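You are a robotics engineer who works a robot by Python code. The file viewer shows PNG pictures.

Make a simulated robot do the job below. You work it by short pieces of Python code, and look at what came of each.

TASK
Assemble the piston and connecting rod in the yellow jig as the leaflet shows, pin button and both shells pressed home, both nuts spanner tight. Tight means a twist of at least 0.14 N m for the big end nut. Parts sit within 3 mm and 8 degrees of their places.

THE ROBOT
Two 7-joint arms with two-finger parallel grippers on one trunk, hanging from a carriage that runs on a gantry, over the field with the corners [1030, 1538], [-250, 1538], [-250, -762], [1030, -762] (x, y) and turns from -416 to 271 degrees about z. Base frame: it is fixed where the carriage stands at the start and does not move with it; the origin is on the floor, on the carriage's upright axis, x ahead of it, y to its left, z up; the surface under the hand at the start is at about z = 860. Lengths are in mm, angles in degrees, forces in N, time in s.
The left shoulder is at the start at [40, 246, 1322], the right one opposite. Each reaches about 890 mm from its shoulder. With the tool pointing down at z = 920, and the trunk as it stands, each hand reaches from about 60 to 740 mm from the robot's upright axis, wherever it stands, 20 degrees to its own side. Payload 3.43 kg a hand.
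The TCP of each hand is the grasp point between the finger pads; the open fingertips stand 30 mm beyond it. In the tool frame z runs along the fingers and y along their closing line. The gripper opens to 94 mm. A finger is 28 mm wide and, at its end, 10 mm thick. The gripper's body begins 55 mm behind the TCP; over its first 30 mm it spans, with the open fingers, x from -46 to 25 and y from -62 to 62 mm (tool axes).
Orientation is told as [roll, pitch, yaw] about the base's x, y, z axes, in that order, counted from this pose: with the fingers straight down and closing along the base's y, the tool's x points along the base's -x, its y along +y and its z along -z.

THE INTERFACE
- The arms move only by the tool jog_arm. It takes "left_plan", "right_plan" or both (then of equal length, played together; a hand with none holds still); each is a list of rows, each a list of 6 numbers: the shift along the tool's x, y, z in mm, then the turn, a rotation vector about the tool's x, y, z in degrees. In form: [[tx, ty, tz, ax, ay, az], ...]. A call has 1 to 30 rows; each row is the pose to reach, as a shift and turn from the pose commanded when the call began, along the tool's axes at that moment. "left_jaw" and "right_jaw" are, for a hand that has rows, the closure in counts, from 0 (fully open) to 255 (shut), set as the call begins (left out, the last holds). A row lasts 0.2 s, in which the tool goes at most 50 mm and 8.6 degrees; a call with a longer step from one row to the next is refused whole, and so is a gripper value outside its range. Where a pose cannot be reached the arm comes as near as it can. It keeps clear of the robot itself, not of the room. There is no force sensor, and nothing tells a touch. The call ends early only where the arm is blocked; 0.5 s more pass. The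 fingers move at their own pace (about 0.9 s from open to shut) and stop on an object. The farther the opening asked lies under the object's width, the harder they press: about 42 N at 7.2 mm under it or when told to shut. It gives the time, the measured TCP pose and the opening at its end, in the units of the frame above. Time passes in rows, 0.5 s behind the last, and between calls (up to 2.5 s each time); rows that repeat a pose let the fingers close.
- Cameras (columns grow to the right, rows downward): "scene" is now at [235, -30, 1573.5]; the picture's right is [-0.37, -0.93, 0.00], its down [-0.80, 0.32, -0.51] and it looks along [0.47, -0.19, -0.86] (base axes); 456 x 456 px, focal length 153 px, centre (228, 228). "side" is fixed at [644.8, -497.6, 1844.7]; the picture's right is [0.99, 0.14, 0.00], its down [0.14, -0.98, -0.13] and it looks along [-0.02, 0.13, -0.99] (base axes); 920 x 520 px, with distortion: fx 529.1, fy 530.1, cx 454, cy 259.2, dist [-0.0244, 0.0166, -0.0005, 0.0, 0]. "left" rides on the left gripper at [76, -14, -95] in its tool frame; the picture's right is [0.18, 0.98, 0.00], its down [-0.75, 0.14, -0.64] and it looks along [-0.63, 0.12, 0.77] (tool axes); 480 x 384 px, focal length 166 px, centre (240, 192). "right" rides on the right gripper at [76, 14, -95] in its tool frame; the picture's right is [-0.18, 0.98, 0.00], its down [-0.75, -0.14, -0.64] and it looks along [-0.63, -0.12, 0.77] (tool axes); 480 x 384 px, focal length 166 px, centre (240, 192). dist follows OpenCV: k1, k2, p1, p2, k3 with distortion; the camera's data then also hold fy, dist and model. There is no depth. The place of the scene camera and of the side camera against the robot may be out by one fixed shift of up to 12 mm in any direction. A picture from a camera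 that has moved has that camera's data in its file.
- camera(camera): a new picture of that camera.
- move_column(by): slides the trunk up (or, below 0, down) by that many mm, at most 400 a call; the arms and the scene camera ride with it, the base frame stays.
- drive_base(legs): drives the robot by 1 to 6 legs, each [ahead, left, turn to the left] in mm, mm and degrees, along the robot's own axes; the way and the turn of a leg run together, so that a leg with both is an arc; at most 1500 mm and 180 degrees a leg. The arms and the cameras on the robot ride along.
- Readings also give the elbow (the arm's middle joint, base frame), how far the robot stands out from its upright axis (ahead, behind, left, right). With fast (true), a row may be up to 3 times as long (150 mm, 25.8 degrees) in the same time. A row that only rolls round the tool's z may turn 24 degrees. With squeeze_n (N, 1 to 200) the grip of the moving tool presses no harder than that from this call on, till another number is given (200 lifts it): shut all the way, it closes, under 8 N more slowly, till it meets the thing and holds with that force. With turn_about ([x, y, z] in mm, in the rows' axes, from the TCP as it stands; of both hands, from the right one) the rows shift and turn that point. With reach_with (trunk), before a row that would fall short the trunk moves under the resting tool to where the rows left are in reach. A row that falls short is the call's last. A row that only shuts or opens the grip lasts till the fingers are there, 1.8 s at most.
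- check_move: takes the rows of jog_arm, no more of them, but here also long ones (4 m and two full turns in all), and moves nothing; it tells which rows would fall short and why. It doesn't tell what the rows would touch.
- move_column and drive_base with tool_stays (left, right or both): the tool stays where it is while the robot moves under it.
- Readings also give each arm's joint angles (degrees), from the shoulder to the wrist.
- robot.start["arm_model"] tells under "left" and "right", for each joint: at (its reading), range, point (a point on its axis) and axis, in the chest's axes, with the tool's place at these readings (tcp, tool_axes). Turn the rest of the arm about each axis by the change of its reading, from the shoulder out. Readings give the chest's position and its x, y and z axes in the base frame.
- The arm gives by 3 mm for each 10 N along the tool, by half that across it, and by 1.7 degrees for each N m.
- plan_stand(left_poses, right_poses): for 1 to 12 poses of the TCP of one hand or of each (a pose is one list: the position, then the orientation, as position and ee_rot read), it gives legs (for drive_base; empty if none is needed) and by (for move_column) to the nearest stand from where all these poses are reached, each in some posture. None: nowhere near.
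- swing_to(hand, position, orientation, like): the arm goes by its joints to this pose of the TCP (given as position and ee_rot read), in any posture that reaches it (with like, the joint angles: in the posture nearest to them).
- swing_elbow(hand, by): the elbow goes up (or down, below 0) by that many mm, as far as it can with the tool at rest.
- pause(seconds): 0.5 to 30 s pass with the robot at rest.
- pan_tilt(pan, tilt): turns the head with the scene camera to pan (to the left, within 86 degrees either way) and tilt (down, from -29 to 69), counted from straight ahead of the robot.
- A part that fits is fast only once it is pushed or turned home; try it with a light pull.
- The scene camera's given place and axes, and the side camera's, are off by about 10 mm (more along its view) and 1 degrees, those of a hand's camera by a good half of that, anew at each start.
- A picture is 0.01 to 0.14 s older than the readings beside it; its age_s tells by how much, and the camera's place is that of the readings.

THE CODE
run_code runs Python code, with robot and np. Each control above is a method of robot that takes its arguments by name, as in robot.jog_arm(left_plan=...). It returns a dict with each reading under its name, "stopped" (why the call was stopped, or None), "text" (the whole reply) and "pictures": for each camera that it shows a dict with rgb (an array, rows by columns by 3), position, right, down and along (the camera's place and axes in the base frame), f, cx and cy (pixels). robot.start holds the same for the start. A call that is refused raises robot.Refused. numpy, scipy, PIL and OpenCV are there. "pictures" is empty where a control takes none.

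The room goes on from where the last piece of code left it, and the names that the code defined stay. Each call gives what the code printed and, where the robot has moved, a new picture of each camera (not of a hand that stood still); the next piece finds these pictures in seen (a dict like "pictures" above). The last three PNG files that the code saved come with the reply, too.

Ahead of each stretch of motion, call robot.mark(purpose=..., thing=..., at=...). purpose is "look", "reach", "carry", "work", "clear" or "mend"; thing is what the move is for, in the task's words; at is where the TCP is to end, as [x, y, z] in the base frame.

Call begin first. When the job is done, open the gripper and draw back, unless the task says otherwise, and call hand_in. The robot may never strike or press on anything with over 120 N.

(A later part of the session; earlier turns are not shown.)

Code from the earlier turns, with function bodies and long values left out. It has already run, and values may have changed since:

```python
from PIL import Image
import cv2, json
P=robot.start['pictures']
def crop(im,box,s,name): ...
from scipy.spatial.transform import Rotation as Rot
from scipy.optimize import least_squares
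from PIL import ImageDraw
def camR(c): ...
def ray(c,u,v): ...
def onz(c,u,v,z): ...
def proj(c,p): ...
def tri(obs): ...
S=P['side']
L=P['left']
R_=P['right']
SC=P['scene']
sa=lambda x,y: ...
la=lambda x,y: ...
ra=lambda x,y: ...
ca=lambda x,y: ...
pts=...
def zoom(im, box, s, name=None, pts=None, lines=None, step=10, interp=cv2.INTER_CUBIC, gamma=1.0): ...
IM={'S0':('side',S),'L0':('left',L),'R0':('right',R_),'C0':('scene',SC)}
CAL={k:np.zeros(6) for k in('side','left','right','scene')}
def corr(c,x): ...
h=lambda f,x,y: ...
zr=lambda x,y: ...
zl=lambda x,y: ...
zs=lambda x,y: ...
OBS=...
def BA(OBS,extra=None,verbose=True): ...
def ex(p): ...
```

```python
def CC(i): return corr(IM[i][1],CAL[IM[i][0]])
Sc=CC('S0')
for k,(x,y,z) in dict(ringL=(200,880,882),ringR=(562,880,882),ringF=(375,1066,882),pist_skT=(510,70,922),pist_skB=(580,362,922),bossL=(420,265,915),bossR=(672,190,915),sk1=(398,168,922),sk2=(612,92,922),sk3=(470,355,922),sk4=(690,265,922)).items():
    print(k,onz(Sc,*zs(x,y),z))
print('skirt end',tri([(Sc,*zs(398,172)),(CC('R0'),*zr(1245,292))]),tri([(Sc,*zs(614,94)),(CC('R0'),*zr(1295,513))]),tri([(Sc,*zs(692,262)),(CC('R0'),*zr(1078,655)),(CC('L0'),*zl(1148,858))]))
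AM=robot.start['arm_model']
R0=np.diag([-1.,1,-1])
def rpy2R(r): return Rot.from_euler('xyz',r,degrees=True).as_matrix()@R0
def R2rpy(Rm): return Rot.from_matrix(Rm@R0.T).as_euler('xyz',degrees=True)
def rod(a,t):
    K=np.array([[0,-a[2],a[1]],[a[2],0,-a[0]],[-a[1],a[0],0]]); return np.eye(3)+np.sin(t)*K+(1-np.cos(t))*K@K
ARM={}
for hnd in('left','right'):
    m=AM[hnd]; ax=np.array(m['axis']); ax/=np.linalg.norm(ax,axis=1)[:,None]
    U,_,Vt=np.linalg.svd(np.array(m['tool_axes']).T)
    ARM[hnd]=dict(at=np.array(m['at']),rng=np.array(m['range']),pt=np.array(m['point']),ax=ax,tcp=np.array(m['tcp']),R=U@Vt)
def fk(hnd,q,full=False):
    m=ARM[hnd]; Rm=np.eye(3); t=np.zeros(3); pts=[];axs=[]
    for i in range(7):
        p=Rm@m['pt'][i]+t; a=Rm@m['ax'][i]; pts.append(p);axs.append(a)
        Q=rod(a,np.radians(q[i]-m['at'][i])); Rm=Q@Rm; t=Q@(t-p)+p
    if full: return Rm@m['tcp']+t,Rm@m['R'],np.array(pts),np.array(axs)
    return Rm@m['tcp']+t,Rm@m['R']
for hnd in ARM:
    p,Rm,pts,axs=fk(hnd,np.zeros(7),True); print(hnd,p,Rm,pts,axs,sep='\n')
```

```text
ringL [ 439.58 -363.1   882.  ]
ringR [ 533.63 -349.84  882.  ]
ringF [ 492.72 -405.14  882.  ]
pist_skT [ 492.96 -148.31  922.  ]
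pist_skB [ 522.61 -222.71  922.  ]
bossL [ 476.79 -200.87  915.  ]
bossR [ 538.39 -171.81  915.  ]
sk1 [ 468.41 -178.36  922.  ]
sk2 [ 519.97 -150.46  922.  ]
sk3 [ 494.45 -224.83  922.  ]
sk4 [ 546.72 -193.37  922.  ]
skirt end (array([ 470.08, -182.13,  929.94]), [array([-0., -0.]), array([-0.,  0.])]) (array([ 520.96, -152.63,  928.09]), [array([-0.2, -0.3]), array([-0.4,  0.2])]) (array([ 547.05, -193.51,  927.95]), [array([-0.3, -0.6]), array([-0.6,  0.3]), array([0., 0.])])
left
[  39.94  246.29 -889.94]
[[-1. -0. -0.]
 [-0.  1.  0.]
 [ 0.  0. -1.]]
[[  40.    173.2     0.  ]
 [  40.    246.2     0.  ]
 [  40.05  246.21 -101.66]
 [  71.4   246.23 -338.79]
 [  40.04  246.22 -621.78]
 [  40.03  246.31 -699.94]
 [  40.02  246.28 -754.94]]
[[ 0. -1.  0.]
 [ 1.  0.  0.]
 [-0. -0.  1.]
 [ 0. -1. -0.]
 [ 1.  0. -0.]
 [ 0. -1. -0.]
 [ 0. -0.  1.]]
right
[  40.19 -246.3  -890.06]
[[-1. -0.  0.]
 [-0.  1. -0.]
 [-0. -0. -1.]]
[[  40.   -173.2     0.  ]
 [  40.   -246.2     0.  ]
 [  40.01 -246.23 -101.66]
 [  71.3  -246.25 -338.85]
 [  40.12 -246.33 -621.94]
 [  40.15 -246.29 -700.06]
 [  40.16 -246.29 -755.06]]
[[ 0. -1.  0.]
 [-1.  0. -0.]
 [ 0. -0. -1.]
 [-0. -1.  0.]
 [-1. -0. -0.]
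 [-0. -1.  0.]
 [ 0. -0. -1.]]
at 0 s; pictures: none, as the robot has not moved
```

```python
def toolR(tilt=0,yaw=90,side=0):
    # camera side toward -(cos yaw, sin yaw); tilt>0: fingers point toward (cos yaw, sin yaw)
    return Rot.from_euler('z',yaw,degrees=True).as_matrix()@Rot.from_euler('y',-tilt,degrees=True).as_matrix()@Rot.from_euler('x',side,degrees=True).as_matrix()@R0
def to_chest(st,p,Rm):
    x,y,hd,z=st; Q=rod(np.array([0,0,1.]),np.radians(hd))
    return Q.T@(np.array(p,float)-[x,y,z]),Q.T@Rm
def ik(hnd,p,Rm,q0,it=60,center=0.3):
    m=ARM[hnd]; q=np.array(q0,float); lo,hi=m['rng'].T; mid=(lo+hi)/2; half=(hi-lo)/2
    for k in range(it):
        t,Rt,pts,axs=fk(hnd,q,True)
        e=np.r_[(p-t)/200,Rot.from_matrix(Rm@Rt.T).as_rotvec()]
        J=np.r_[np.cross(axs,t-pts).T/200,axs.T]
        Jp=J.T@np.linalg.inv(J@J.T+1e-3*np.eye(6))
        u=(q-mid)/half
        dq=Jp@e+(np.eye(7)-Jp@J)@(-center*u**3*(k<it-8))
        dq*=min(1,0.35/np.abs(dq).max())
        q=np.clip(q+np.degrees(dq),lo,hi)
    t,Rt=fk(hnd,q)
    err=np.linalg.norm(p-t)+np.degrees(np.linalg.norm(Rot.from_matrix(Rm@Rt.T).as_rotvec()))
    return q,err,np.min(np.minimum(q-lo,hi-q))
def best(hnd,st,p,Rm,it=30):
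    pc,Rc=to_chest(st,p,Rm); b=(None,-99)
    for q0 in([20,40,0,90,0,0,0],[-20,100,20,90,-40,30,90*(1 if hnd=='right' else -1)]):
        q,e,mg=ik(hnd,pc,Rc,q0,it)
        sc=mg if e<2 else -e
        if sc>b[1]: b=(q,sc)
    return b
poses={'pistpick':([508,-187,942],toolR(0,30)),'pistplace':([487,-357,953],toolR(0,90)),'rodpick':([766,-330,905],toolR(35)),'rodplace':([487,-345,1050],toolR(-55)),
'pinpick':([645,-455,905],toolR(30)),'pinplace':([487,-470,926],toolR(30)),'butpick':([625,-305,895],toolR(-50)),'butplace':([487,-415,926],toolR(40)),'shell':([487,-357,1060],toolR(0,0)),'cap':([775,-127,900],toolR(0,10))}
import time;t0=time.time()
print(list(poses))
for st in [(300,-762,90,1322),(450,-762,90,1322),(450,-762,90,1450),(600,-762,90,1400),(150,-200,0,1322),(200,-200,0,1400),(200,-350,0,1400),(250,-600,45,1400),(200,-500,30,1400)]:
    for hnd in('right','left'):
        print(st,hnd,[int(best(hnd,st,*v)[1]) for v in poses.values()])
print(time.time()-t0)
```

```text
['pistpick', 'pistplace', 'rodpick', 'rodplace', 'pinpick', 'pinplace', 'butpick', 'butplace', 'shell', 'cap']
(300, -762, 90, 1322) right [3, -27, 34, -99, 9, 1, -99, 8, -99, 29]
(300, -762, 90, 1322) left [-99, -7, -99, -99, -99, -99, -99, -71, 0, -99]
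(450, -762, 90, 1322) right [5, -21, 23, -99, 6, 13, -99, 18, -99, 20]
(450, -762, 90, 1322) left [2, -13, -99, -99, -99, -11, -99, 4, 13, -99]
(450, -762, 90, 1450) right [6, 14, 41, -99, 27, 32, -13, 27, -99, 18]
(450, -762, 90, 1450) left [3, 16, -99, -99, 0, 14, -99, 19, 11, -99]
(600, -762, 90, 1400) right [-67, 9, 33, -99, 27, 20, -15, 5, -99, 12]
(600, -762, 90, 1400) left [10, 6, 7, -99, 10, 18, -33, 25, 11, -99]
(150, -200, 0, 1322) right [-13, 10, 20, -99, 21, 24, -54, 25, -13, -46]
(150, -200, 0, 1322) left [-21, -99, -99, 27, -99, -99, 41, -99, -66, 11]
(200, -200, 0, 1400) right [8, 9, 23, -99, 25, 27, -24, 29, -51, 0]
(200, -200, 0, 1400) left [-99, -99, -99, 27, -99, -99, 40, -99, -28, 11]
(200, -350, 0, 1400) right [9, 11, 24, -99, 26, 24, -44, 28, -53, -99]
(200, -350, 0, 1400) left [8, -99, -99, 15, -99, -99, 34, -99, -52, 21]
(250, -600, 45, 1400) right [2, 7, 36, -99, 30, 15, -19, 21, -99, -68]
(250, -600, 45, 1400) left [10, -99, -99, -9, -99, -99, -26, -75, -46, -90]
(200, -500, 30, 1400) right [6, 6, 31, -99, 35, 16, -6, 20, -54, -74]
(200, -500, 30, 1400) left [8, -99, -99, 32, -99, -99, -89, -99, -46, -48]
5.575425148010254
at 0 s; pictures: none, as the robot has not moved
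```

```python
def Rz(a): return rod(np.array([0,0,1.]),np.radians(a))
def Rx(a): return rod(np.array([1.,0,0]),np.radians(a))
def Ry(a): return rod(np.array([0,1.,0]),np.radians(a))
def best6(hnd,st,p,Rm,it=30):
    sv=ARM[hnd]['rng'].copy(); ARM[hnd]['rng'][6]=[-2000,2000]
    try: q,sc=best(hnd,st,p,Rm,it)
    finally: ARM[hnd]['rng'][:]=sv
    if q is not None: q[6]=(q[6]+180)%360-180
    return q,sc
poses={'pistpick':([508,-187,942],toolR(0,30)),'pistplace':([487,-357,953],toolR(0,90)),'rodpick':([766,-330,905],toolR(45)),'rodplace':([487,-370,1050],toolR(45)),
'pinpick':([645,-455,905],toolR(30)),'pinplace':([487,-470,926],toolR(45)),'butpick':([625,-330,895],toolR(45)),'butplace':([487,-415,926],toolR(60)),'shell':([487,-357,1080],toolR(0,0)),'cap':([775,-127,900],toolR(0,10)),'cap45':([775,-140,900],toolR(45,100)),'span':([857,-300,900],toolR(0,90))}
print(list(poses))
for st in [(450,-762,90,1450),(550,-762,90,1450),(150,-200,0,1322),(200,-200,0,1400),(300,-250,0,1400),(300,-350,0,1450),(250,-500,30,1400),(300,-450,30,1450),(300,-600,45,1450)]:
    for hnd in('right','left'):
        rr=[best6(hnd,st,*v) for v in poses.values()]
        print(st,hnd,[(int(s),int(q[6]) if q is not None else None) for q,s in rr])
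```

```text
['pistpick', 'pistplace', 'rodpick', 'rodplace', 'pinpick', 'pinplace', 'butpick', 'butplace', 'shell', 'cap', 'cap45', 'span']
(450, -762, 90, 1450) right [(6, 41), (14, 9), (42, 52), (24, 123), (27, 42), (26, -5), (45, 37), (30, 2), (-99, None), (18, 69), (48, 31), (26, 19)]
(450, -762, 90, 1450) left [(3, -11), (16, 13), (-99, None), (8, -35), (0, 15), (19, -8), (0, 30), (19, 0), (13, 90), (-99, None), (-99, None), (-99, None)]
(550, -762, 90, 1450) right [(-2, 67), (13, 14), (41, 42), (5, -34), (34, 45), (19, 104), (35, 15), (17, 2), (-99, None), (19, 71), (42, 31), (24, 17)]
(550, -762, 90, 1450) left [(16, 9), (14, 8), (-62, 45), (16, -34), (12, -4), (28, -3), (16, 15), (33, 3), (13, 86), (-99, None), (-99, None), (-99, None)]
(150, -200, 0, 1322) right [(-13, 4), (10, 86), (26, 21), (11, 53), (21, 27), (30, 25), (30, 31), (33, 24), (-5, -172), (-46, 18), (16, 58), (-20, -77)]
(150, -200, 0, 1322) left [(-21, 53), (-99, None), (-99, None), (-99, None), (-99, None), (-99, None), (-99, None), (-99, None), (-79, 46), (11, 10), (-87, -48), (-99, None)]
(200, -200, 0, 1400) right [(8, 6), (10, 83), (28, 14), (11, 41), (25, 20), (35, 16), (33, 21), (40, 13), (-18, -168), (0, 24), (18, 44), (-3, -76)]
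(200, -200, 0, 1400) left [(-99, None), (-99, None), (-99, None), (-99, None), (-99, None), (-99, None), (-99, None), (-99, None), (-40, 50), (11, 9), (-99, None), (-91, 119)]
(300, -250, 0, 1400) right [(8, 27), (11, 112), (32, 24), (-23, 39), (29, 27), (21, 13), (38, 23), (27, 8), (-56, 43), (0, 13), (29, 19), (9, 16)]
(300, -250, 0, 1400) left [(-99, None), (-99, None), (-99, None), (-99, None), (-99, None), (-99, None), (-99, None), (-99, None), (-63, 64), (16, 5), (-99, None), (-72, 74)]
(300, -350, 0, 1450) right [(-97, -71), (15, -18), (34, 17), (8, 36), (31, 25), (27, 9), (41, 18), (35, 4), (-25, 55), (-99, None), (1, 56), (4, -45)]
(300, -350, 0, 1450) left [(9, -162), (9, -69), (-99, None), (-99, None), (-99, None), (-99, None), (-99, None), (-99, None), (-26, 56), (22, 6), (-66, 31), (2, 65)]
(250, -500, 30, 1400) right [(6, 23), (6, -9), (41, 33), (4, 56), (31, 47), (15, 14), (42, 30), (24, 7), (-73, 70), (-44, 46), (21, 29), (21, -3)]
(250, -500, 30, 1400) left [(7, 5), (-99, None), (-99, None), (-99, None), (-99, None), (-99, None), (-99, None), (-99, None), (-70, 13), (9, 1), (-76, -61), (-99, None)]
(300, -450, 30, 1450) right [(-17, -24), (15, 0), (47, 26), (4, 12), (31, 33), (21, 7), (42, 20), (30, 4), (-99, None), (0, 48), (30, 17), (22, 17)]
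(300, -450, 30, 1450) left [(16, 7), (-99, None), (-99, None), (-96, 0), (-99, None), (-99, None), (-99, None), (-99, None), (-27, 25), (12, 14), (-99, None), (-99, None)]
(300, -600, 45, 1450) right [(-35, 27), (14, -1), (52, 28), (15, 16), (34, 38), (26, 6), (48, 22), (35, 5), (-99, None), (-70, 55), (15, 50), (26, 4)]
(300, -600, 45, 1450) left [(17, 3), (-99, None), (-99, None), (-39, -20), (-99, None), (-58, 13), (-92, 33), (-58, 18), (-27, -6), (-67, -13), (-99, None), (-99, None)]
at 0 s; pictures: none, as the robot has not moved
```

```python
def brod(a,t):
    K=np.zeros((len(t),3,3));K[:,0,1]=-a[:,2];K[:,0,2]=a[:,1];K[:,1,0]=a[:,2];K[:,1,2]=-a[:,0];K[:,2,0]=-a[:,1];K[:,2,1]=a[:,0]
    return np.eye(3)+np.sin(t)[:,None,None]*K+(1-np.cos(t))[:,None,None]*K@K
def bfk(hnd,q):
    m=ARM[hnd];n=len(q);Rm=np.tile(np.eye(3),(n,1,1));t=np.zeros((n,3));pts=[];axs=[]
    for i in range(7):
        p=Rm@m['pt'][i]+t;a=Rm@m['ax'][i];pts.append(p);axs.append(a)
        Q=brod(a,np.radians(q[:,i]-m['at'][i]));Rm=Q@Rm;t=np.einsum('nij,nj->ni',Q,t-p)+p
    return Rm@m['tcp']+t,Rm@m['R'],np.stack(pts,1),np.stack(axs,1)
rng=np.random.default_rng(0)
def sols(hnd,st,p,Rm,n=120,it=25,free7=False):
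    p,Rm=to_chest(st,p,Rm);lo,hi=ARM[hnd]['rng'].T.copy()
    q=lo+(hi-lo)*(0.1+0.8*rng.random((n,7))); lo2=lo.copy();hi2=hi.copy();lo2[6]=-1e4;hi2[6]=1e4
    for k in range(it):
        t,Rt,pts,axs=bfk(hnd,q)
        e=np.c_[(p-t)/200,Rot.from_matrix(Rm@Rt.transpose(0,2,1)).as_rotvec()]
        J=np.concatenate([np.cross(axs,t[:,None]-pts)/200,axs],2).transpose(0,2,1)
        dq=np.einsum('nji,nj->ni',J,np.linalg.solve(J@J.transpose(0,2,1)+1e-3*np.eye(6),e[...,None])[...,0])
        dq*=np.minimum(1,0.6/np.abs(dq).max(1))[:,None]
        q=np.clip(q+np.degrees(dq),lo2,hi2)
    t,Rt,pts,axs=bfk(hnd,q); q[:,6]=(q[:,6]+180)%360-180
    err=np.linalg.norm(p-t,axis=1)+np.degrees(Rot.from_matrix(Rm@Rt.transpose(0,2,1)).magnitude())
    mg=np.minimum(q-lo,hi-q)[:,:6 if free7 else 7].min(1); ok=err<1
    o=np.argsort(-mg[ok]); return q[ok][o],mg[ok][o],pts[ok][o]
def bm(hnd,st,p,Rm,free7=True):
    q,mg,_=sols(hnd,st,p,Rm,free7=free7)
    return (int(mg[0]),int(q[0,6])) if len(q) else None
t0=time.time()
print(list(poses))
for st in [(450,-762,90,1450),(550,-762,90,1450),(450,-762,90,1520),(200,-200,0,1400),(300,-600,45,1450),(350,-700,60,1450),(350,-762,70,1450),(250,-500,30,1450)]:
    for hnd in('right','left'):
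        print(st,hnd,[bm(hnd,st,*v) for v in poses.values()])
print(time.time()-t0)
```

```text
['pistpick', 'pistplace', 'rodpick', 'rodplace', 'pinpick', 'pinplace', 'butpick', 'butplace', 'shell', 'cap', 'cap45', 'span']
(450, -762, 90, 1450) right [(20, 146), (25, 170), (42, 81), (24, 72), (27, 38), (28, -7), (45, 58), (30, 2), (20, -85), (18, 75), (64, 79), (31, 117)]
(450, -762, 90, 1450) left [(3, -6), (21, 170), None, (21, 97), (12, 94), (23, 128), (10, 91), (21, 3), (21, 96), None, None, None]
(550, -762, 90, 1450) right [(6, 118), (18, 168), (42, 74), (20, 95), (34, 0), (22, 122), (47, 63), (18, 5), (19, -85), (22, 86), (58, 80), (32, 128)]
(550, -762, 90, 1450) left [(18, 26), (26, 167), (2, 94), (23, 139), (30, 93), (30, -5), (28, 86), (32, 3), (22, 91), None, None, None]
(450, -762, 90, 1520) right [(15, 109), (28, 160), (57, 76), (33, 157), (41, 55), (31, 9), (54, 54), (29, 16), (23, -94), None, (43, 77), (37, 21)]
(450, -762, 90, 1520) left [None, (20, 158), None, (30, 59), (7, 87), (20, 5), None, (21, 22), (17, 95), None, None, None]
(200, -200, 0, 1400) right [(22, 162), (19, 87), (45, 34), (12, 37), (43, 31), (35, 14), (50, 32), (40, 12), (3, -170), (1, 37), (19, 52), None]
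(200, -200, 0, 1400) left [(23, -139), (10, 147), None, None, None, None, None, None, (5, -159), (22, 151), None, None]
(300, -600, 45, 1450) right [(3, 122), (18, 144), (61, 46), (15, 47), (35, 9), (27, 32), (49, 25), (37, 27), (18, -112), None, (23, 86), (26, 8)]
(300, -600, 45, 1450) left [(27, 139), (23, -132), None, None, (7, 119), None, (17, 124), None, (16, 151), None, None, None]
(350, -700, 60, 1450) right [(0, 96), (20, 146), (58, 41), (24, -8), (34, 12), (33, 20), (52, 64), (43, 14), (20, -108), None, (23, 92), (31, 18)]
(350, -700, 60, 1450) left [(25, 118), (23, -157), None, (0, -30), (13, 113), (5, 137), (19, 111), (6, 7), (17, 124), None, None, None]
(350, -762, 70, 1450) right [None, (23, 147), (60, 46), (28, -13), (36, 38), (36, 23), (55, 70), (44, 15), (17, -103), None, None, (32, -1)]
(350, -762, 70, 1450) left [(16, 33), (25, -171), None, (11, 104), (8, 103), (15, 128), (9, 106), (12, 133), (21, 113), None, None, None]
(250, -500, 30, 1450) right [(7, 155), (23, 131), (59, 50), (12, 4), (40, 34), (25, -3), (51, 32), (34, 31), (12, -117), None, None, (17, -31)]
(250, -500, 30, 1450) left [(23, 162), (22, -110), None, None, None, None, (11, 133), None, (18, 174), None, None, None]
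8.184070587158203
at 0 s; pictures: none, as the robot has not moved
```

```python
LAST={}
def upd(r):
    LAST.clear(); LAST.update({k:v for k,v in r.items() if k!='pictures'}); return r
def show(r=None):
    r=r or LAST
    for k in ('stopped','clock','left_position','left_ee_rot','left_finger_gap','left_joint angles','right_position','right_ee_rot','right_finger_gap','right_joint angles','robot x, y, heading','chest position'): print(k,r.get(k),end=' | ' if not k.endswith('angles') else '\n')
    print()
robot.mark(purpose='reach',thing='piston',at=[582,-301,1300])
upd(robot.move_column(by=128))
D=np.array([530,-752.]); v=Rz(-45)[:2,:2]@D/0.9003
print(v)
r=upd(robot.drive_base(legs=[[float(v[0]),float(v[1]),90]])); show()
r=upd(robot.pan_tilt(pan=0,tilt=69)); print(r['text'])
```

```text
[ -174.36 -1006.9 ]
stopped None | clock 7.2 | left_position [576.4, -282.3, 1298.8] | left_ee_rot [-0.1, 0.0, 89.6] | left_finger_gap 93.9 | left_joint angles [133.0, -5.2, -124.9, 91.7, -49.0, 41.6, -171.1]
right_position [996.1, -295.5, 1349.9] | right_ee_rot [0.0, 0.0, 89.5] | right_finger_gap 94.5 | right_joint angles [-23.3, 130.6, 19.1, 97.3, -74.4, 35.1, 117.5]
robot x, y, heading [517.1, -744.8, 89.4] | chest position [520.1, -743.7, 1451.1] | 
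clock: 8.5
left_position: [574.7, -285.0, 1298.2]
left_ee_rot: [0.0, 0.0, 89.6]
left_finger_gap: 93.9
left_joint angles: [133.0, -5.2, -124.9, 91.7, -49.0, 41.6, -171.1]
left_elbow: [333.0, -446.2, 1667.4]
right_position: [996.1, -294.6, 1348.3]
right_ee_rot: [0.0, 0.0, 89.5]
right_finger_gap: 94.5
right_joint angles: [-23.3, 130.6, 19.1, 97.3, -74.4, 35.0, 117.5]
right_elbow: [1013.6, -589.3, 1647.6]
trunk travel left (down, up): [-603.0, 178.0]
robot x, y, heading: [516.6, -744.8, 89.4]
stands out: [509.0, 94.0, 310.0, 577.0]
chest position: [518.5, -742.9, 1451.1]
chest axes: [[0.0076, 1.0, 0.0], [-1.0, 0.0076, 0.0], [0.0, 0.0, 1.0]]
head pan, tilt: [0.0, 68.8]
at 8 s; pictures: scene, right, left, side
```

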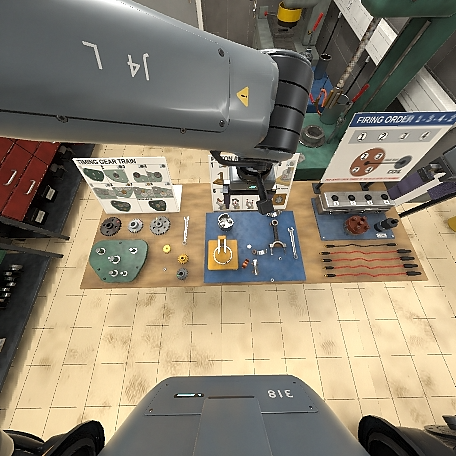

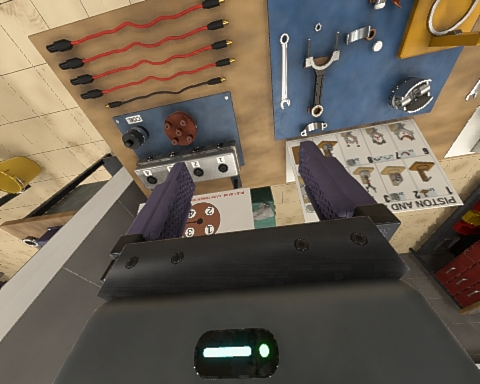

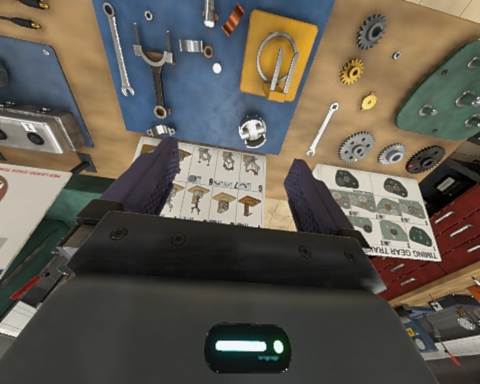

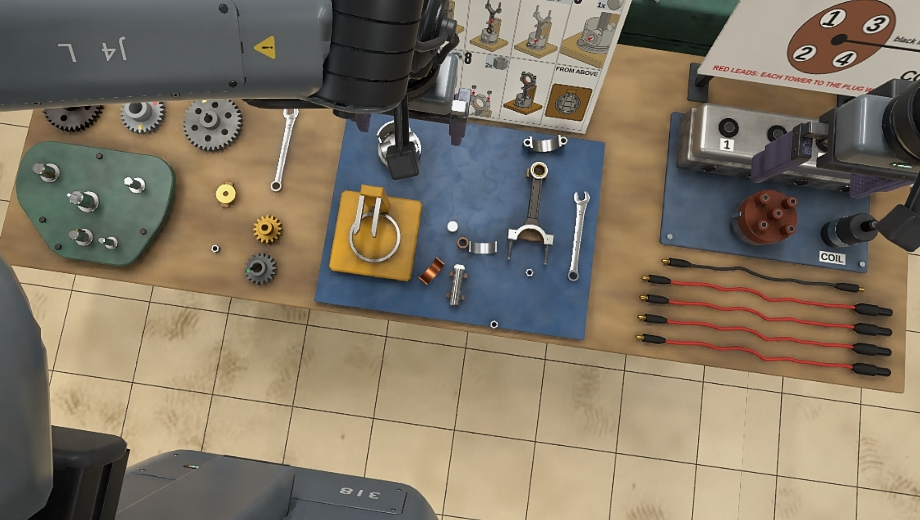

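```python
IM['L1']=('left',seen['left']);IM['R1']=('right',seen['right']);IM['S1']=('side',seen['side'])
for k in('left','right','scene'): print(k,{a:b for a,b in seen[k].items() if a!='rgb'})
def pose(hnd,r=None):
    r=r or LAST; return np.array(r[hnd+'_position'],float),rpy2R(r[hnd+'_ee_rot'])
for hnd in('left','right'):
    for r_,c in((robot.start,P[hnd]),(LAST,seen[hnd])):
        p,Rm=pose(hnd,r_); print(hnd,Rm.T@(c['position']-p),(camR(c)@Rm).ravel().round(4).tolist())
        t,_=fk(hnd,r_[hnd+'_joint angles']); print('  fk',np.array(r_['chest axes']).T@t+r_['chest position'],p)
c2=robot.camera(camera='left'); print(c2['text']); print({a:b for a,b in c2['pictures']['left'].items() if a!='rgb'})
zoom(seen['left'],(90,0,330,230),5,'a.png');zoom(seen['right'],(260,0,480,230),5,'b.png')
```

```text
left {'position': array([ 589.7, -359.8, 1394.2]), 'right': array([-0.98, -0.18, -0.  ]), 'down': array([-0.13,  0.76,  0.64]), 'along': array([-0.11,  0.63, -0.77]), 'f': 165.8, 'cx': 240.0, 'cy': 192.0, 'age_s': 0.02}
right {'position': array([ 980.5, -370. , 1445.1]), 'right': array([-0.98,  0.19,  0.  ]), 'down': array([0.15, 0.75, 0.64]), 'along': array([ 0.12,  0.63, -0.76]), 'f': 165.8, 'cx': 240.0, 'cy': 192.0, 'age_s': 0.048}
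scene {'position': array([ 520.8, -517.6, 1690.2]), 'right': array([ 1.  , -0.01,  0.  ]), 'down': array([-0.01, -0.93, -0.36]), 'along': array([ 0.  ,  0.36, -0.93]), 'f': 153.0, 'cx': 228.0, 'cy': 228.0, 'age_s': 0.035}
left [ 76.  -15.4 -94.1] [0.1833, 0.983, -0.0006, -0.7545, 0.1403, -0.6412, -0.6302, 0.118, 0.7674]
  fk [ 458.67  -51.43 1170.9 ] [ 460.7  -51.9 1172.1]
left [ 74.69 -15.52 -96.  ] [0.1826, 0.9831, 0.0, -0.7546, 0.1401, -0.6411, -0.6303, 0.1171, 0.7675]
  fk [ 574.4  -282.5  1300.61] [ 574.7 -285.  1298.2]
right [ 76.48  14.13 -94.2 ] [-0.1847, 0.9828, 0.0006, -0.7529, -0.1411, -0.6429, -0.6318, -0.1191, 0.766]
  fk [ 450.94 -471.48 1222.09] [ 451.9 -472.4 1222.9]
right [ 75.53  14.94 -96.8 ] [-0.1827, 0.9832, -0.0002, -0.7519, -0.1397, -0.6442, -0.6334, -0.1175, 0.7649]
  fk [ 994.25 -294.52 1350.75] [ 996.1 -294.6 1348.3]
taken
{'position': array([ 589.7, -359.8, 1394.2]), 'right': array([-0.98, -0.18, -0.  ]), 'down': array([-0.13,  0.76,  0.64]), 'along': array([-0.11,  0.63, -0.77]), 'f': 165.8, 'cx': 240.0, 'cy': 192.0, 'age_s': 0.02}
at 8 s; pictures: a.png, b.png
```

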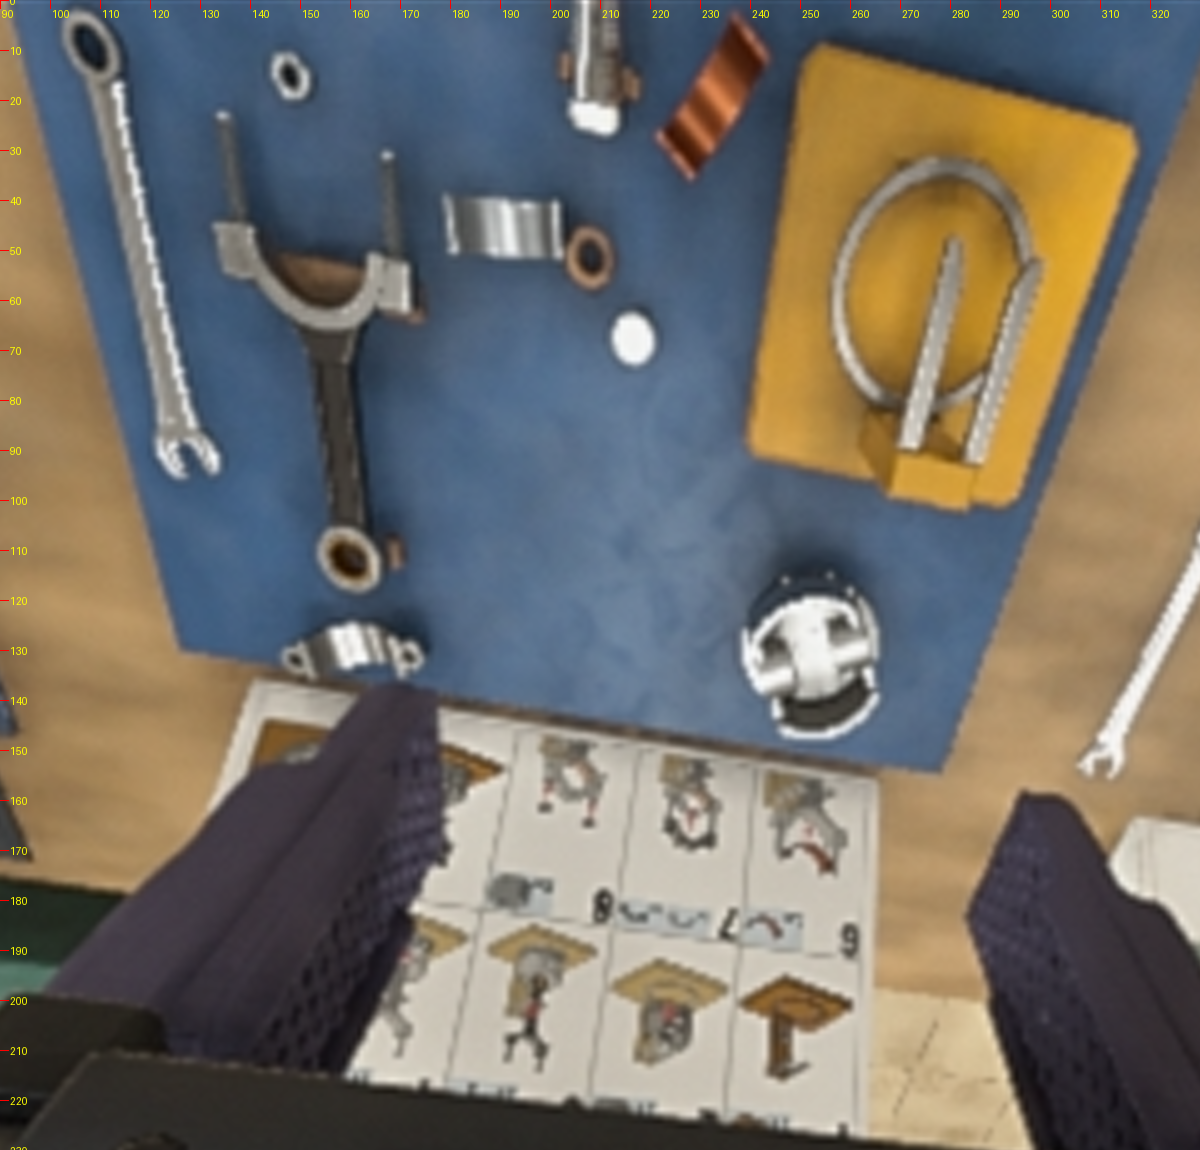

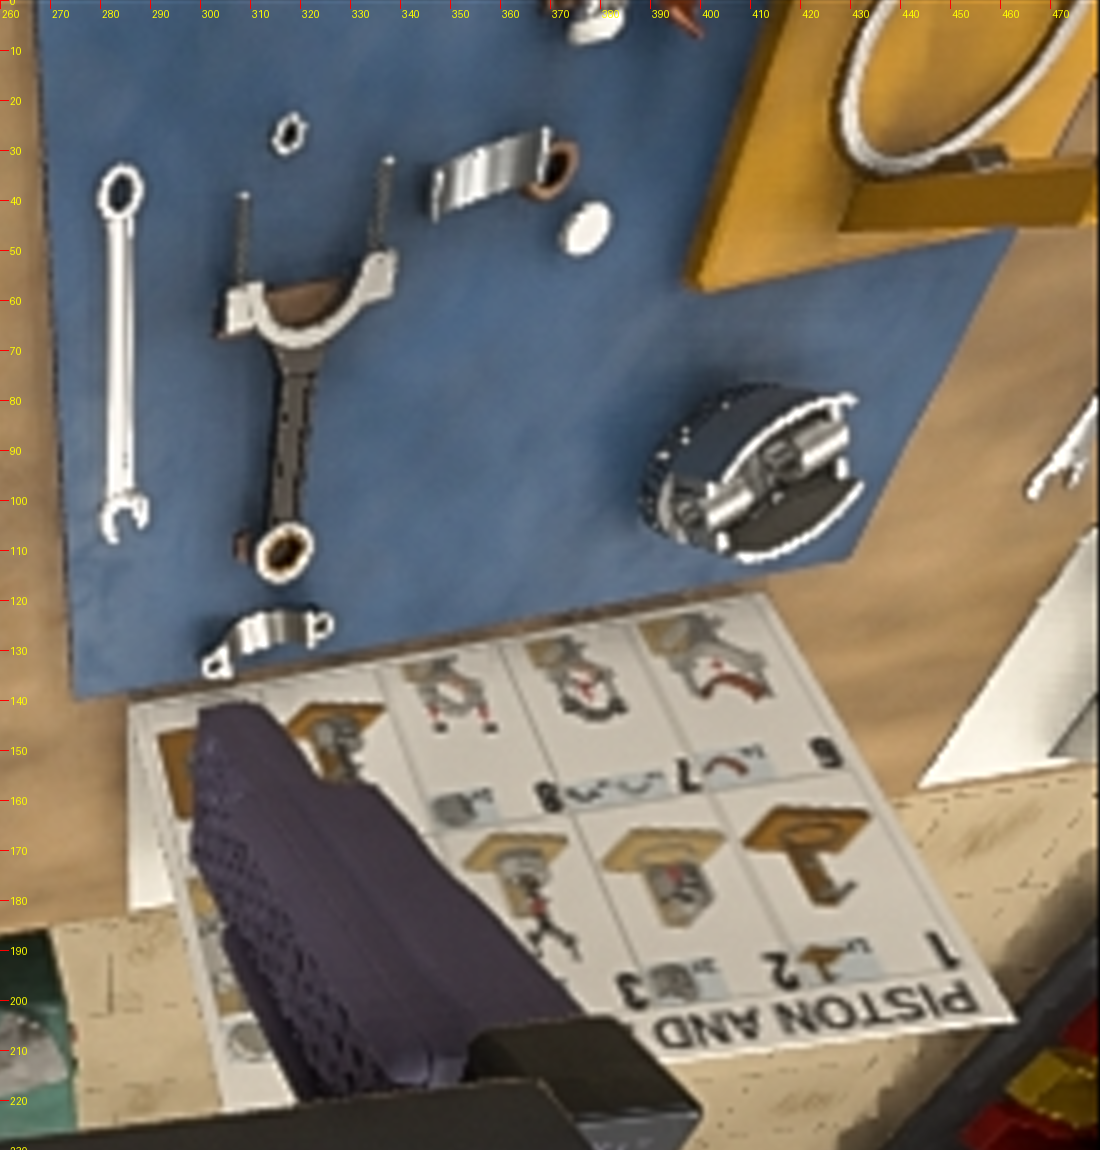

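```python
ST=(518,-744,89.5,1450)
def fam(hnd,p,Rm,st=None,n=400,k=12):
    st=st or ST
    q,mg,pts=sols(hnd,st,p,Rm,n=n)
    if not len(q): print('none');return
    o=np.argsort(q[:,2]); idx=o[np.linspace(0,len(o)-1,min(k,len(o))).astype(int)]
    for i in idx: print(q[i].round().astype(int),int(mg[i]),'elbow',(Rz(st[2])@pts[i,3]+[st[0],st[1],st[3]]).round().astype(int))
for nm,a in dict(pick30=([508,-187,942],toolR(0,30)),pick210=([508,-187,942],toolR(0,210)),place90=([487,-357,953],toolR(0,90)),front90=([487,-440,975],toolR(0,90))).items():
    print(nm); fam('left',*a)
def rows_to(p0,R0_,way,vmax=45,wmax=8):
    # way: list of (p,R); returns rows relative to (p0,R0_)
    rows=[];pa,Ra=np.array(p0,float),R0_
    for w in way:
        pb,Rb=np.array(w[0],float),w[1]; v=w[2] if len(w)>2 else vmax
        rv=Rot.from_matrix(Ra.T@Rb).as_rotvec()
        n=int(max(1,np.ceil(np.linalg.norm(pb-pa)/v),np.ceil(np.degrees(np.linalg.norm(rv))/wmax)))
        for i in range(1,n+1):
            p=pa+(pb-pa)*i/n; Rm=Ra@Rot.from_rotvec(rv*i/n).as_matrix()
            rows.append([float(a) for a in np.r_[R0_.T@(p-p0),np.degrees(Rot.from_matrix(R0_.T@Rm).as_rotvec())]])
        pa,Ra=pb,Rb
    return rows
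p0,Rl=pose('left')
for yaw in(30,210):
    rows=rows_to(p0,Rl,[([508,-200,1060],toolR(0,yaw)),([508,-187,942],toolR(0,yaw))])
    c=robot.check_move(left_plan=rows); print(len(rows),c['text'])
```

```text
pick30
[  83  -13 -147   49  -39   27  108] 0 elbow [ 366 -381 1384]
[  77   -9 -130   42  -54   17   92] 13 elbow [ 354 -385 1356]
[ 67  -8 -98  30 -68  -7  68] 15 elbow [ 352 -399 1318]
[ 64  -8 -83  27 -70 -20  59] 13 elbow [ 350 -404 1306]
[ 61  -7 -71  26 -70 -32  53] 13 elbow [ 345 -407 1296]
[ 58  -7 -63  27 -70 -39  49] 13 elbow [ 341 -411 1287]
[ 50  -6 -41  32 -66 -60  36] 16 elbow [ 331 -429 1255]
[ 43  -7 -27  39 -58 -74  22] 15 elbow [ 331 -453 1225]
[ 30 -14 -22  54  16 -87 -50] 8 elbow [ 369 -515 1182]
[ 31 -17 -21  50  34 -85 -66] 5 elbow [ 386 -511 1192]
[ 36  -9 -20  48 -41 -83   2] 13 elbow [ 339 -483 1198]
[ 35 -23 -14  43  52 -78 -86] 0 elbow [ 412 -500 1214]
pick210
[  83  -13 -147   49  -39   27  -72] 0 elbow [ 366 -381 1384]
[  81  -11 -141   47  -44   24  -77] 5 elbow [ 361 -382 1375]
[  73   -8 -119   37  -61    9  -97] 14 elbow [ 352 -390 1340]
[  66   -8  -94   29  -69  -10 -114] 15 elbow [ 352 -400 1315]
[  63   -7  -82   27  -70  -21 -121] 13 elbow [ 349 -404 1305]
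[  60   -7  -68   26  -70  -34 -128] 13 elbow [ 344 -408 1293]
[  56   -6  -55   28  -69  -47 -135] 14 elbow [ 336 -416 1277]
[  43   -7  -28   39  -58  -74 -158] 14 elbow [ 331 -452 1226]
[ 30 -14 -22  54  13 -87 133] 9 elbow [ 367 -515 1182]
[  37   -9  -21   46  -45  -82 -173] -1 elbow [ 337 -477 1203]
[ 32 -19 -20  48  41 -83 106] 3 elbow [ 395 -508 1199]
[ 35 -23 -14  42  53 -78  93] 0 elbow [ 413 -500 1216]
place90
[  96   -7 -147   96  -32    1 -169] 0 elbow [ 333 -367 1460]
[  76   11 -116   92  -62  -14  170] 1 elbow [ 237 -377 1356]
[ 59  16 -91  88 -78 -29 160] 5 elbow [ 213 -415 1276]
[ 52  16 -81  86 -84 -36 157] 0 elbow [ 214 -434 1248]
[  20    5  -62   86   84 -110  -23] 0 elbow [ 273 -571 1136]
[  16    4  -56   89   72 -106  -16] 8 elbow [ 275 -593 1128]
[   7    2  -44   95   38 -101    6] 13 elbow [ 280 -637 1116]
[   4    1  -38   97   21 -100   18] 14 elbow [ 285 -652 1114]
[   1   -2  -29   97   -7 -100   37] 15 elbow [ 301 -666 1113]
[   2  -11  -13   93  -56 -103   69] 11 elbow [ 346 -660 1121]
[   5  -19   -2   87  -82 -109   86] 1 elbow [ 385 -645 1134]
[   5  -20   -1   86  -84 -110   87] 0 elbow [ 389 -644 1136]
front90
[ 101  -11 -147  111  -30   -7 -157] 0 elbow [ 359 -375 1489]
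[  81    9 -121  108  -61  -19 -173] 0 elbow [ 246 -370 1379]
[  64   16 -102  106  -78  -29  180] -7 elbow [ 210 -403 1299]
[ 58  17 -95 105 -84 -33 178] -5 elbow [ 204 -420 1272]
[ 58  17 -94 105 -84 -33 178] -5 elbow [ 204 -420 1272]
[  11   15  -65  109   59 -109    8] 6 elbow [ 215 -626 1123]
[   0   11  -51  111   28 -105   24] 10 elbow [ 232 -682 1113]
[  -6    7  -41  112    6 -104   36] 11 elbow [ 253 -711 1110]
[ -11   -2  -28  111  -27 -105   54] 10 elbow [ 298 -737 1113]
[ -12  -14  -15  109  -60 -109   71] 6 elbow [ 359 -743 1124]
[ -12  -19  -10  107  -71 -112   76] 3 elbow [ 387 -740 1132]
[ -12  -23   -6  106  -79 -114   79] 0 elbow [ 407 -738 1140]
11 left hand would fall short: row 3, 4, 5, 6, 7, 8, 9, 10, 11 (row 3: joint 3, 7 at its end (1 is at the shoulder); short by 30.0 mm and 7.0 degrees; another posture of the arm reaches the last pose; with reach_with the robot looks for a place from which the rows are in reach)
19 every row is in reach
at 8 s; pictures: scene, side
```

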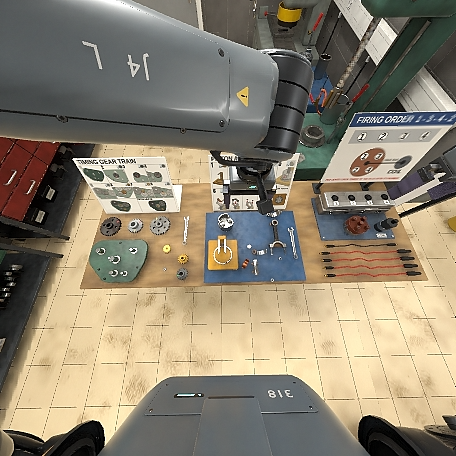

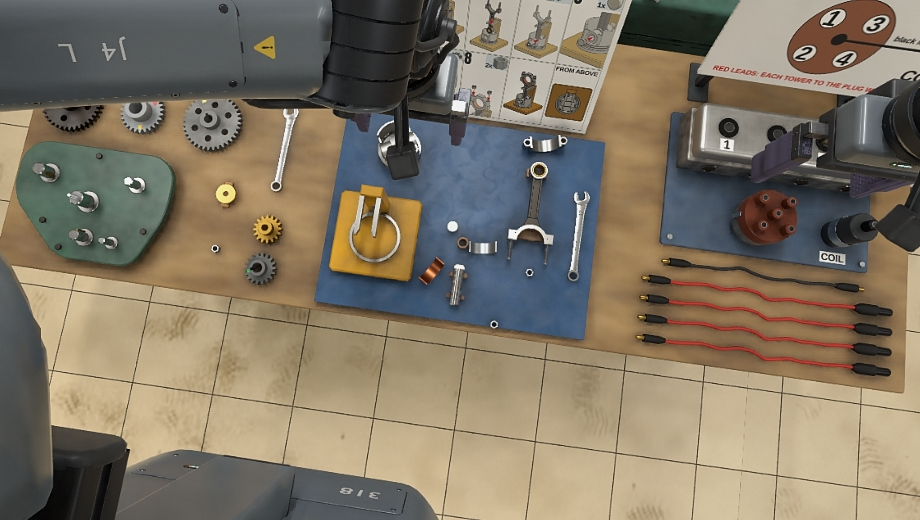

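```python
MS={'left':[],'right':[]}   # samples of the given camera's place in the tool frame
def addms(hnd,r,c):
    p,Rm=pose(hnd,r); MS[hnd].append((Rm.T@(np.array(c['position'])-p),Rm.T@camR(c).T))
for hnd in MS: addms(hnd,robot.start,P[hnd]); addms(hnd,LAST,IM[hnd[0].upper()+'1'][1])
def mount(hnd):
    nom=np.array([76,-14 if hnd=='left' else 14,-95.])
    t=(np.sum([m[0] for m in MS[hnd]],0)+4*nom)/(len(MS[hnd])+4)
    return t,Rot.from_matrix([m[1] for m in MS[hnd]]).mean().as_matrix()
def tcp_of(hnd,c):
    t,Q=mount(hnd); Rm=Rot.from_matrix(camR(c).T).as_matrix()@Q.T
    return np.array(c['position'])-Rm@t,Rm
CAM={'left':IM['L1'][1],'right':IM['R1'][1]}
CMD={h_:tcp_of(h_,CAM[h_]) for h_ in CAM}
CNT={'left':1,'right':1,'side':1}
def here(hnd): return tcp_of(hnd,CAM[hnd])
def snap(hnd,c=None):
    if c is None: c=robot.camera(camera=hnd)['pictures'][hnd]
    CNT[hnd]+=1; n=hnd[0].upper()+str(CNT[hnd]); IM[n]=(hnd,c)
    if hnd in CAM: CAM[hnd]=c
    return n
def after(r,hands):
    upd(r)
    for hnd in hands:
        c=r['pictures'].get(hnd); n=snap(hnd,c); addms(hnd,r,CAM[hnd]); p,Rm=here(hnd)
        e=np.degrees(Rot.from_matrix(Rm@CMD[hnd][1].T).as_rotvec())
        print(n,'t',r['clock'],'stop',r['stopped'],'tcp',p,'rpy',R2rpy(Rm),'err',p-CMD[hnd][0],e,'gap',r[hnd+'_finger_gap'],'q',r[hnd+'_joint angles'])
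    return r
def go(hnd,way,jaw=None,resync=True,hold=0,check=True,**kw):
    if resync: CMD[hnd]=here(hnd)
    rows=rows_to(*CMD[hnd],way); rows+= [rows[-1]]*hold
    assert len(rows)<=30,len(rows)
    if check:
        c=robot.check_move(**{hnd+'_plan':rows})
        if 'every row is in reach' not in c['text']: print('NOT MOVED',c['text']); return None
    a={hnd+'_plan':rows}
    if jaw is not None: a[hnd+'_jaw']=int(jaw)
    r=robot.jog_arm(**a,**kw); CMD[hnd]=(np.array(way[-1][0],float),way[-1][1])
    return after(r,[hnd])
print(here('left'),here('right'))
robot.mark(purpose='reach',thing='piston',at=[508,-187,945])
r=go('left',[([545,-290,1110],toolR(0,150))])
print(r['pictures'].keys())
zoom(CAM['left'],(0,0,480,240),3,'a.png')
```

```text
(array([ 575.8 , -283.91, 1299.18]), array([[-0.01, -1.  ,  0.  ],
       [-1.  ,  0.01, -0.  ],
       [ 0.  , -0.  , -1.  ]])) (array([ 995.24, -294.02, 1350.  ]), array([[-0.01, -1.  , -0.  ],
       [-1.  ,  0.01,  0.  ],
       [-0.  ,  0.  , -1.  ]]))
L2 t 10.5 stop None tcp [ 544.8  -291.3  1109.17] rpy [  0.18  -0.04 150.29] err [-0.2  -1.3  -0.83] [-0.13  0.12  0.29] gap 93.9 q [106.6, -1.9, -125.9, 91.4, -53.4, 15.9, -116.3]
dict_keys([])
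at 10 s; pictures: scene, left, side, a.png
```

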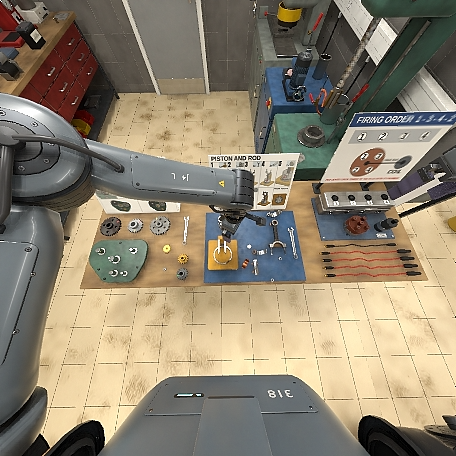

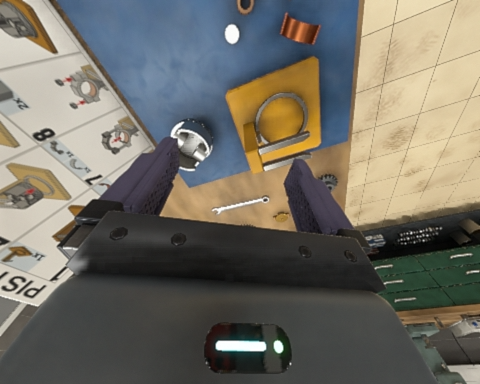

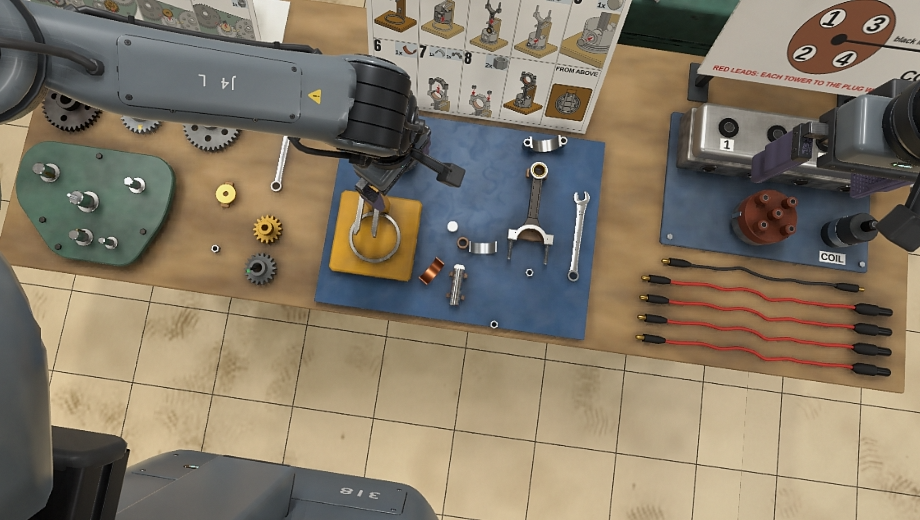

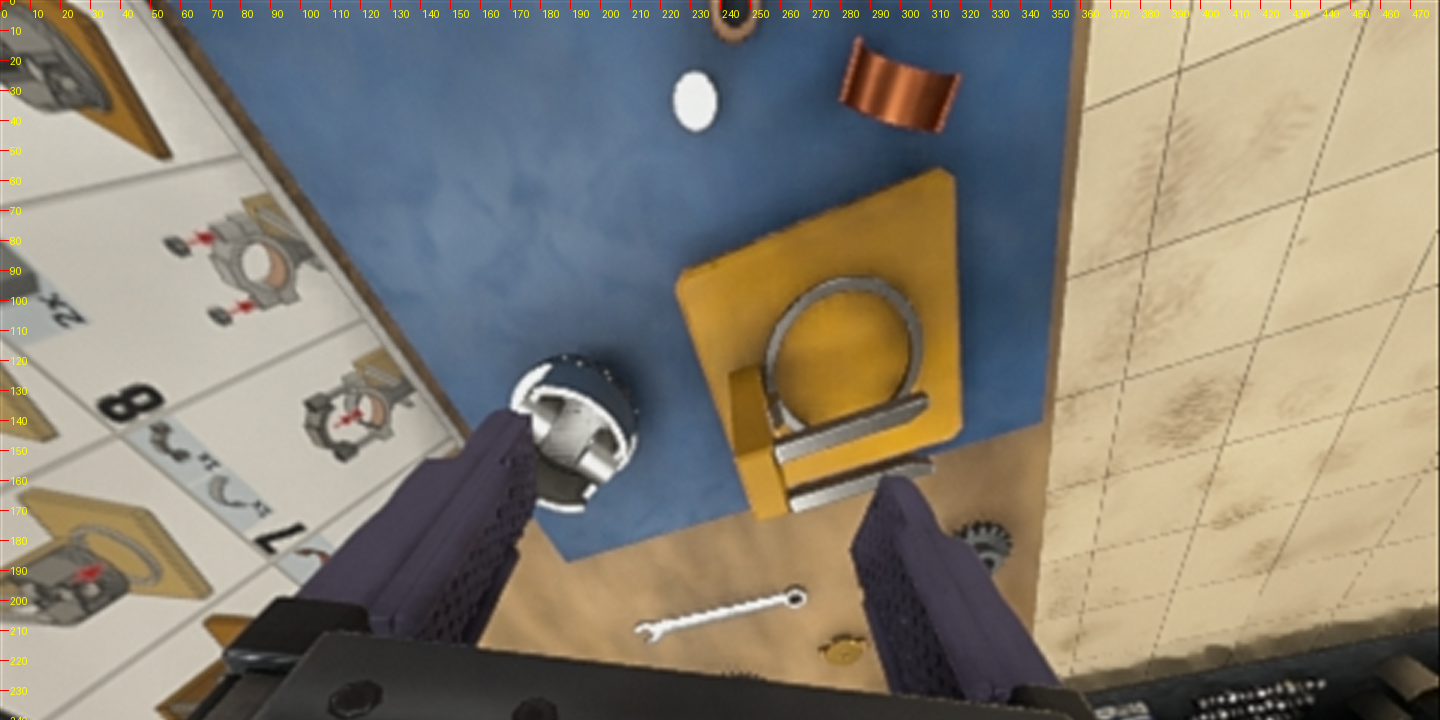

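```python
r=go('left',[([510,-192,1005],toolR(0,210),30)])
zoom(CAM['left'],(0,0,480,240),3,'a.png')
```

```text
L3 t 12.5 stop None tcp [ 510.49 -190.26 1004.39] rpy [   0.04   -0.14 -150.05] err [ 0.49  1.74 -0.61] [-0.1   0.1  -0.05] gap 93.9 q [86.1, -4.4, -126.0, 56.2, -57.3, 15.7, -83.2]
at 12 s; pictures: scene, left, side, a.png
```

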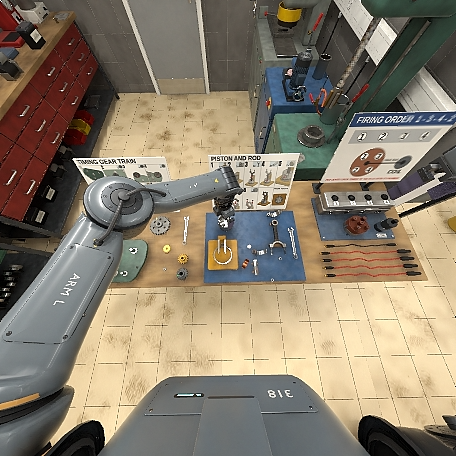

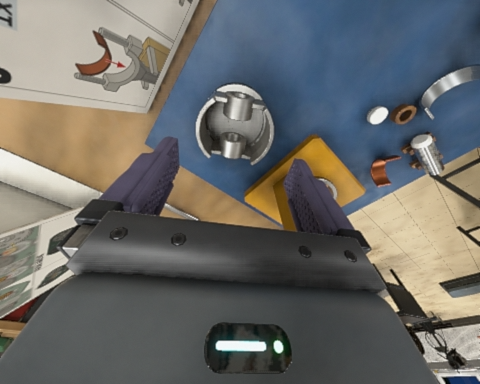

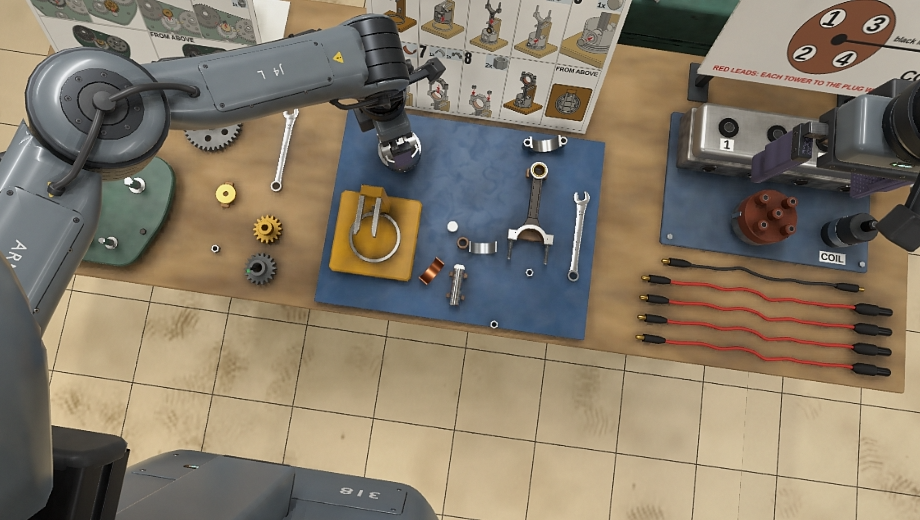

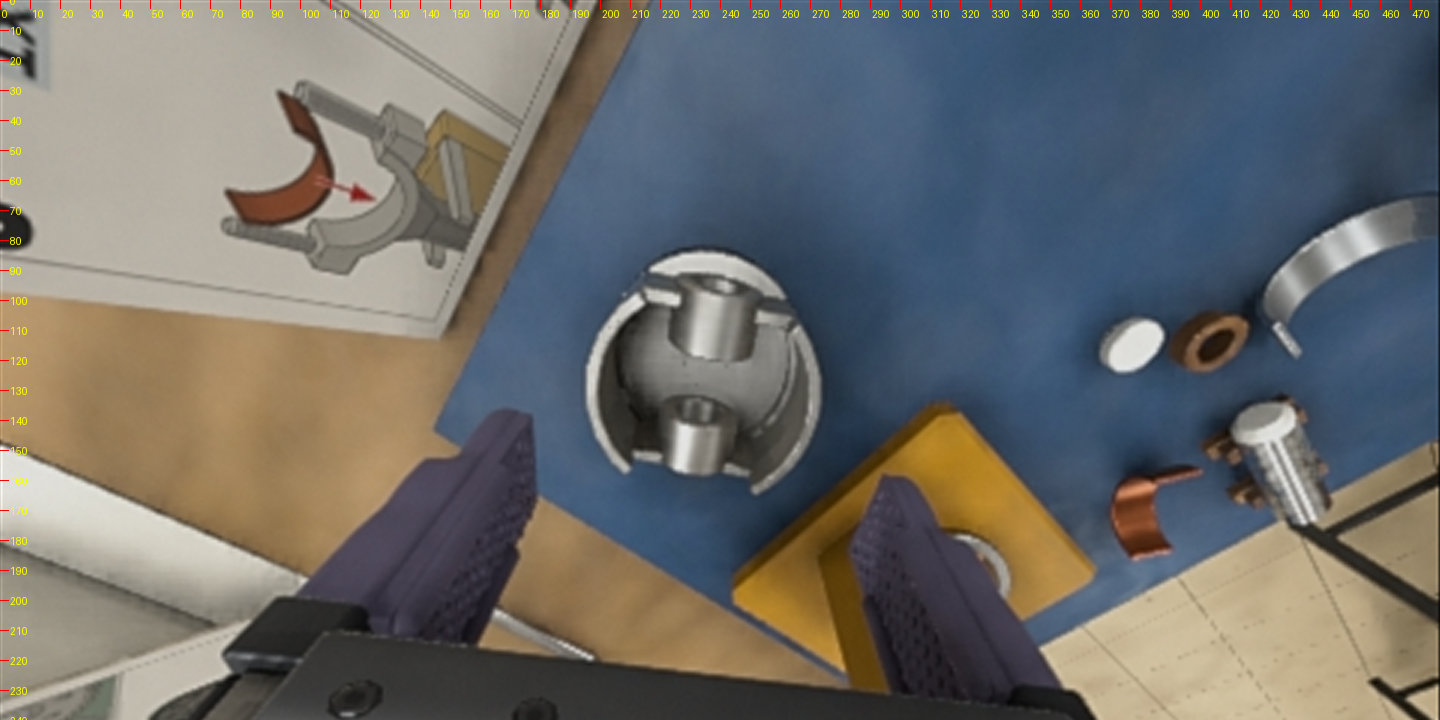

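```python
zoom(IM['L2'][1],(160,0,360,195),7,'a.png')
zoom(IM['L3'][1],(135,70,295,190),9,'b.png')
zoom(IM['L3'][1],(290,55,480,205),7,'c.png')
```

```text
at 12 s; pictures: a.png, b.png, c.png
```

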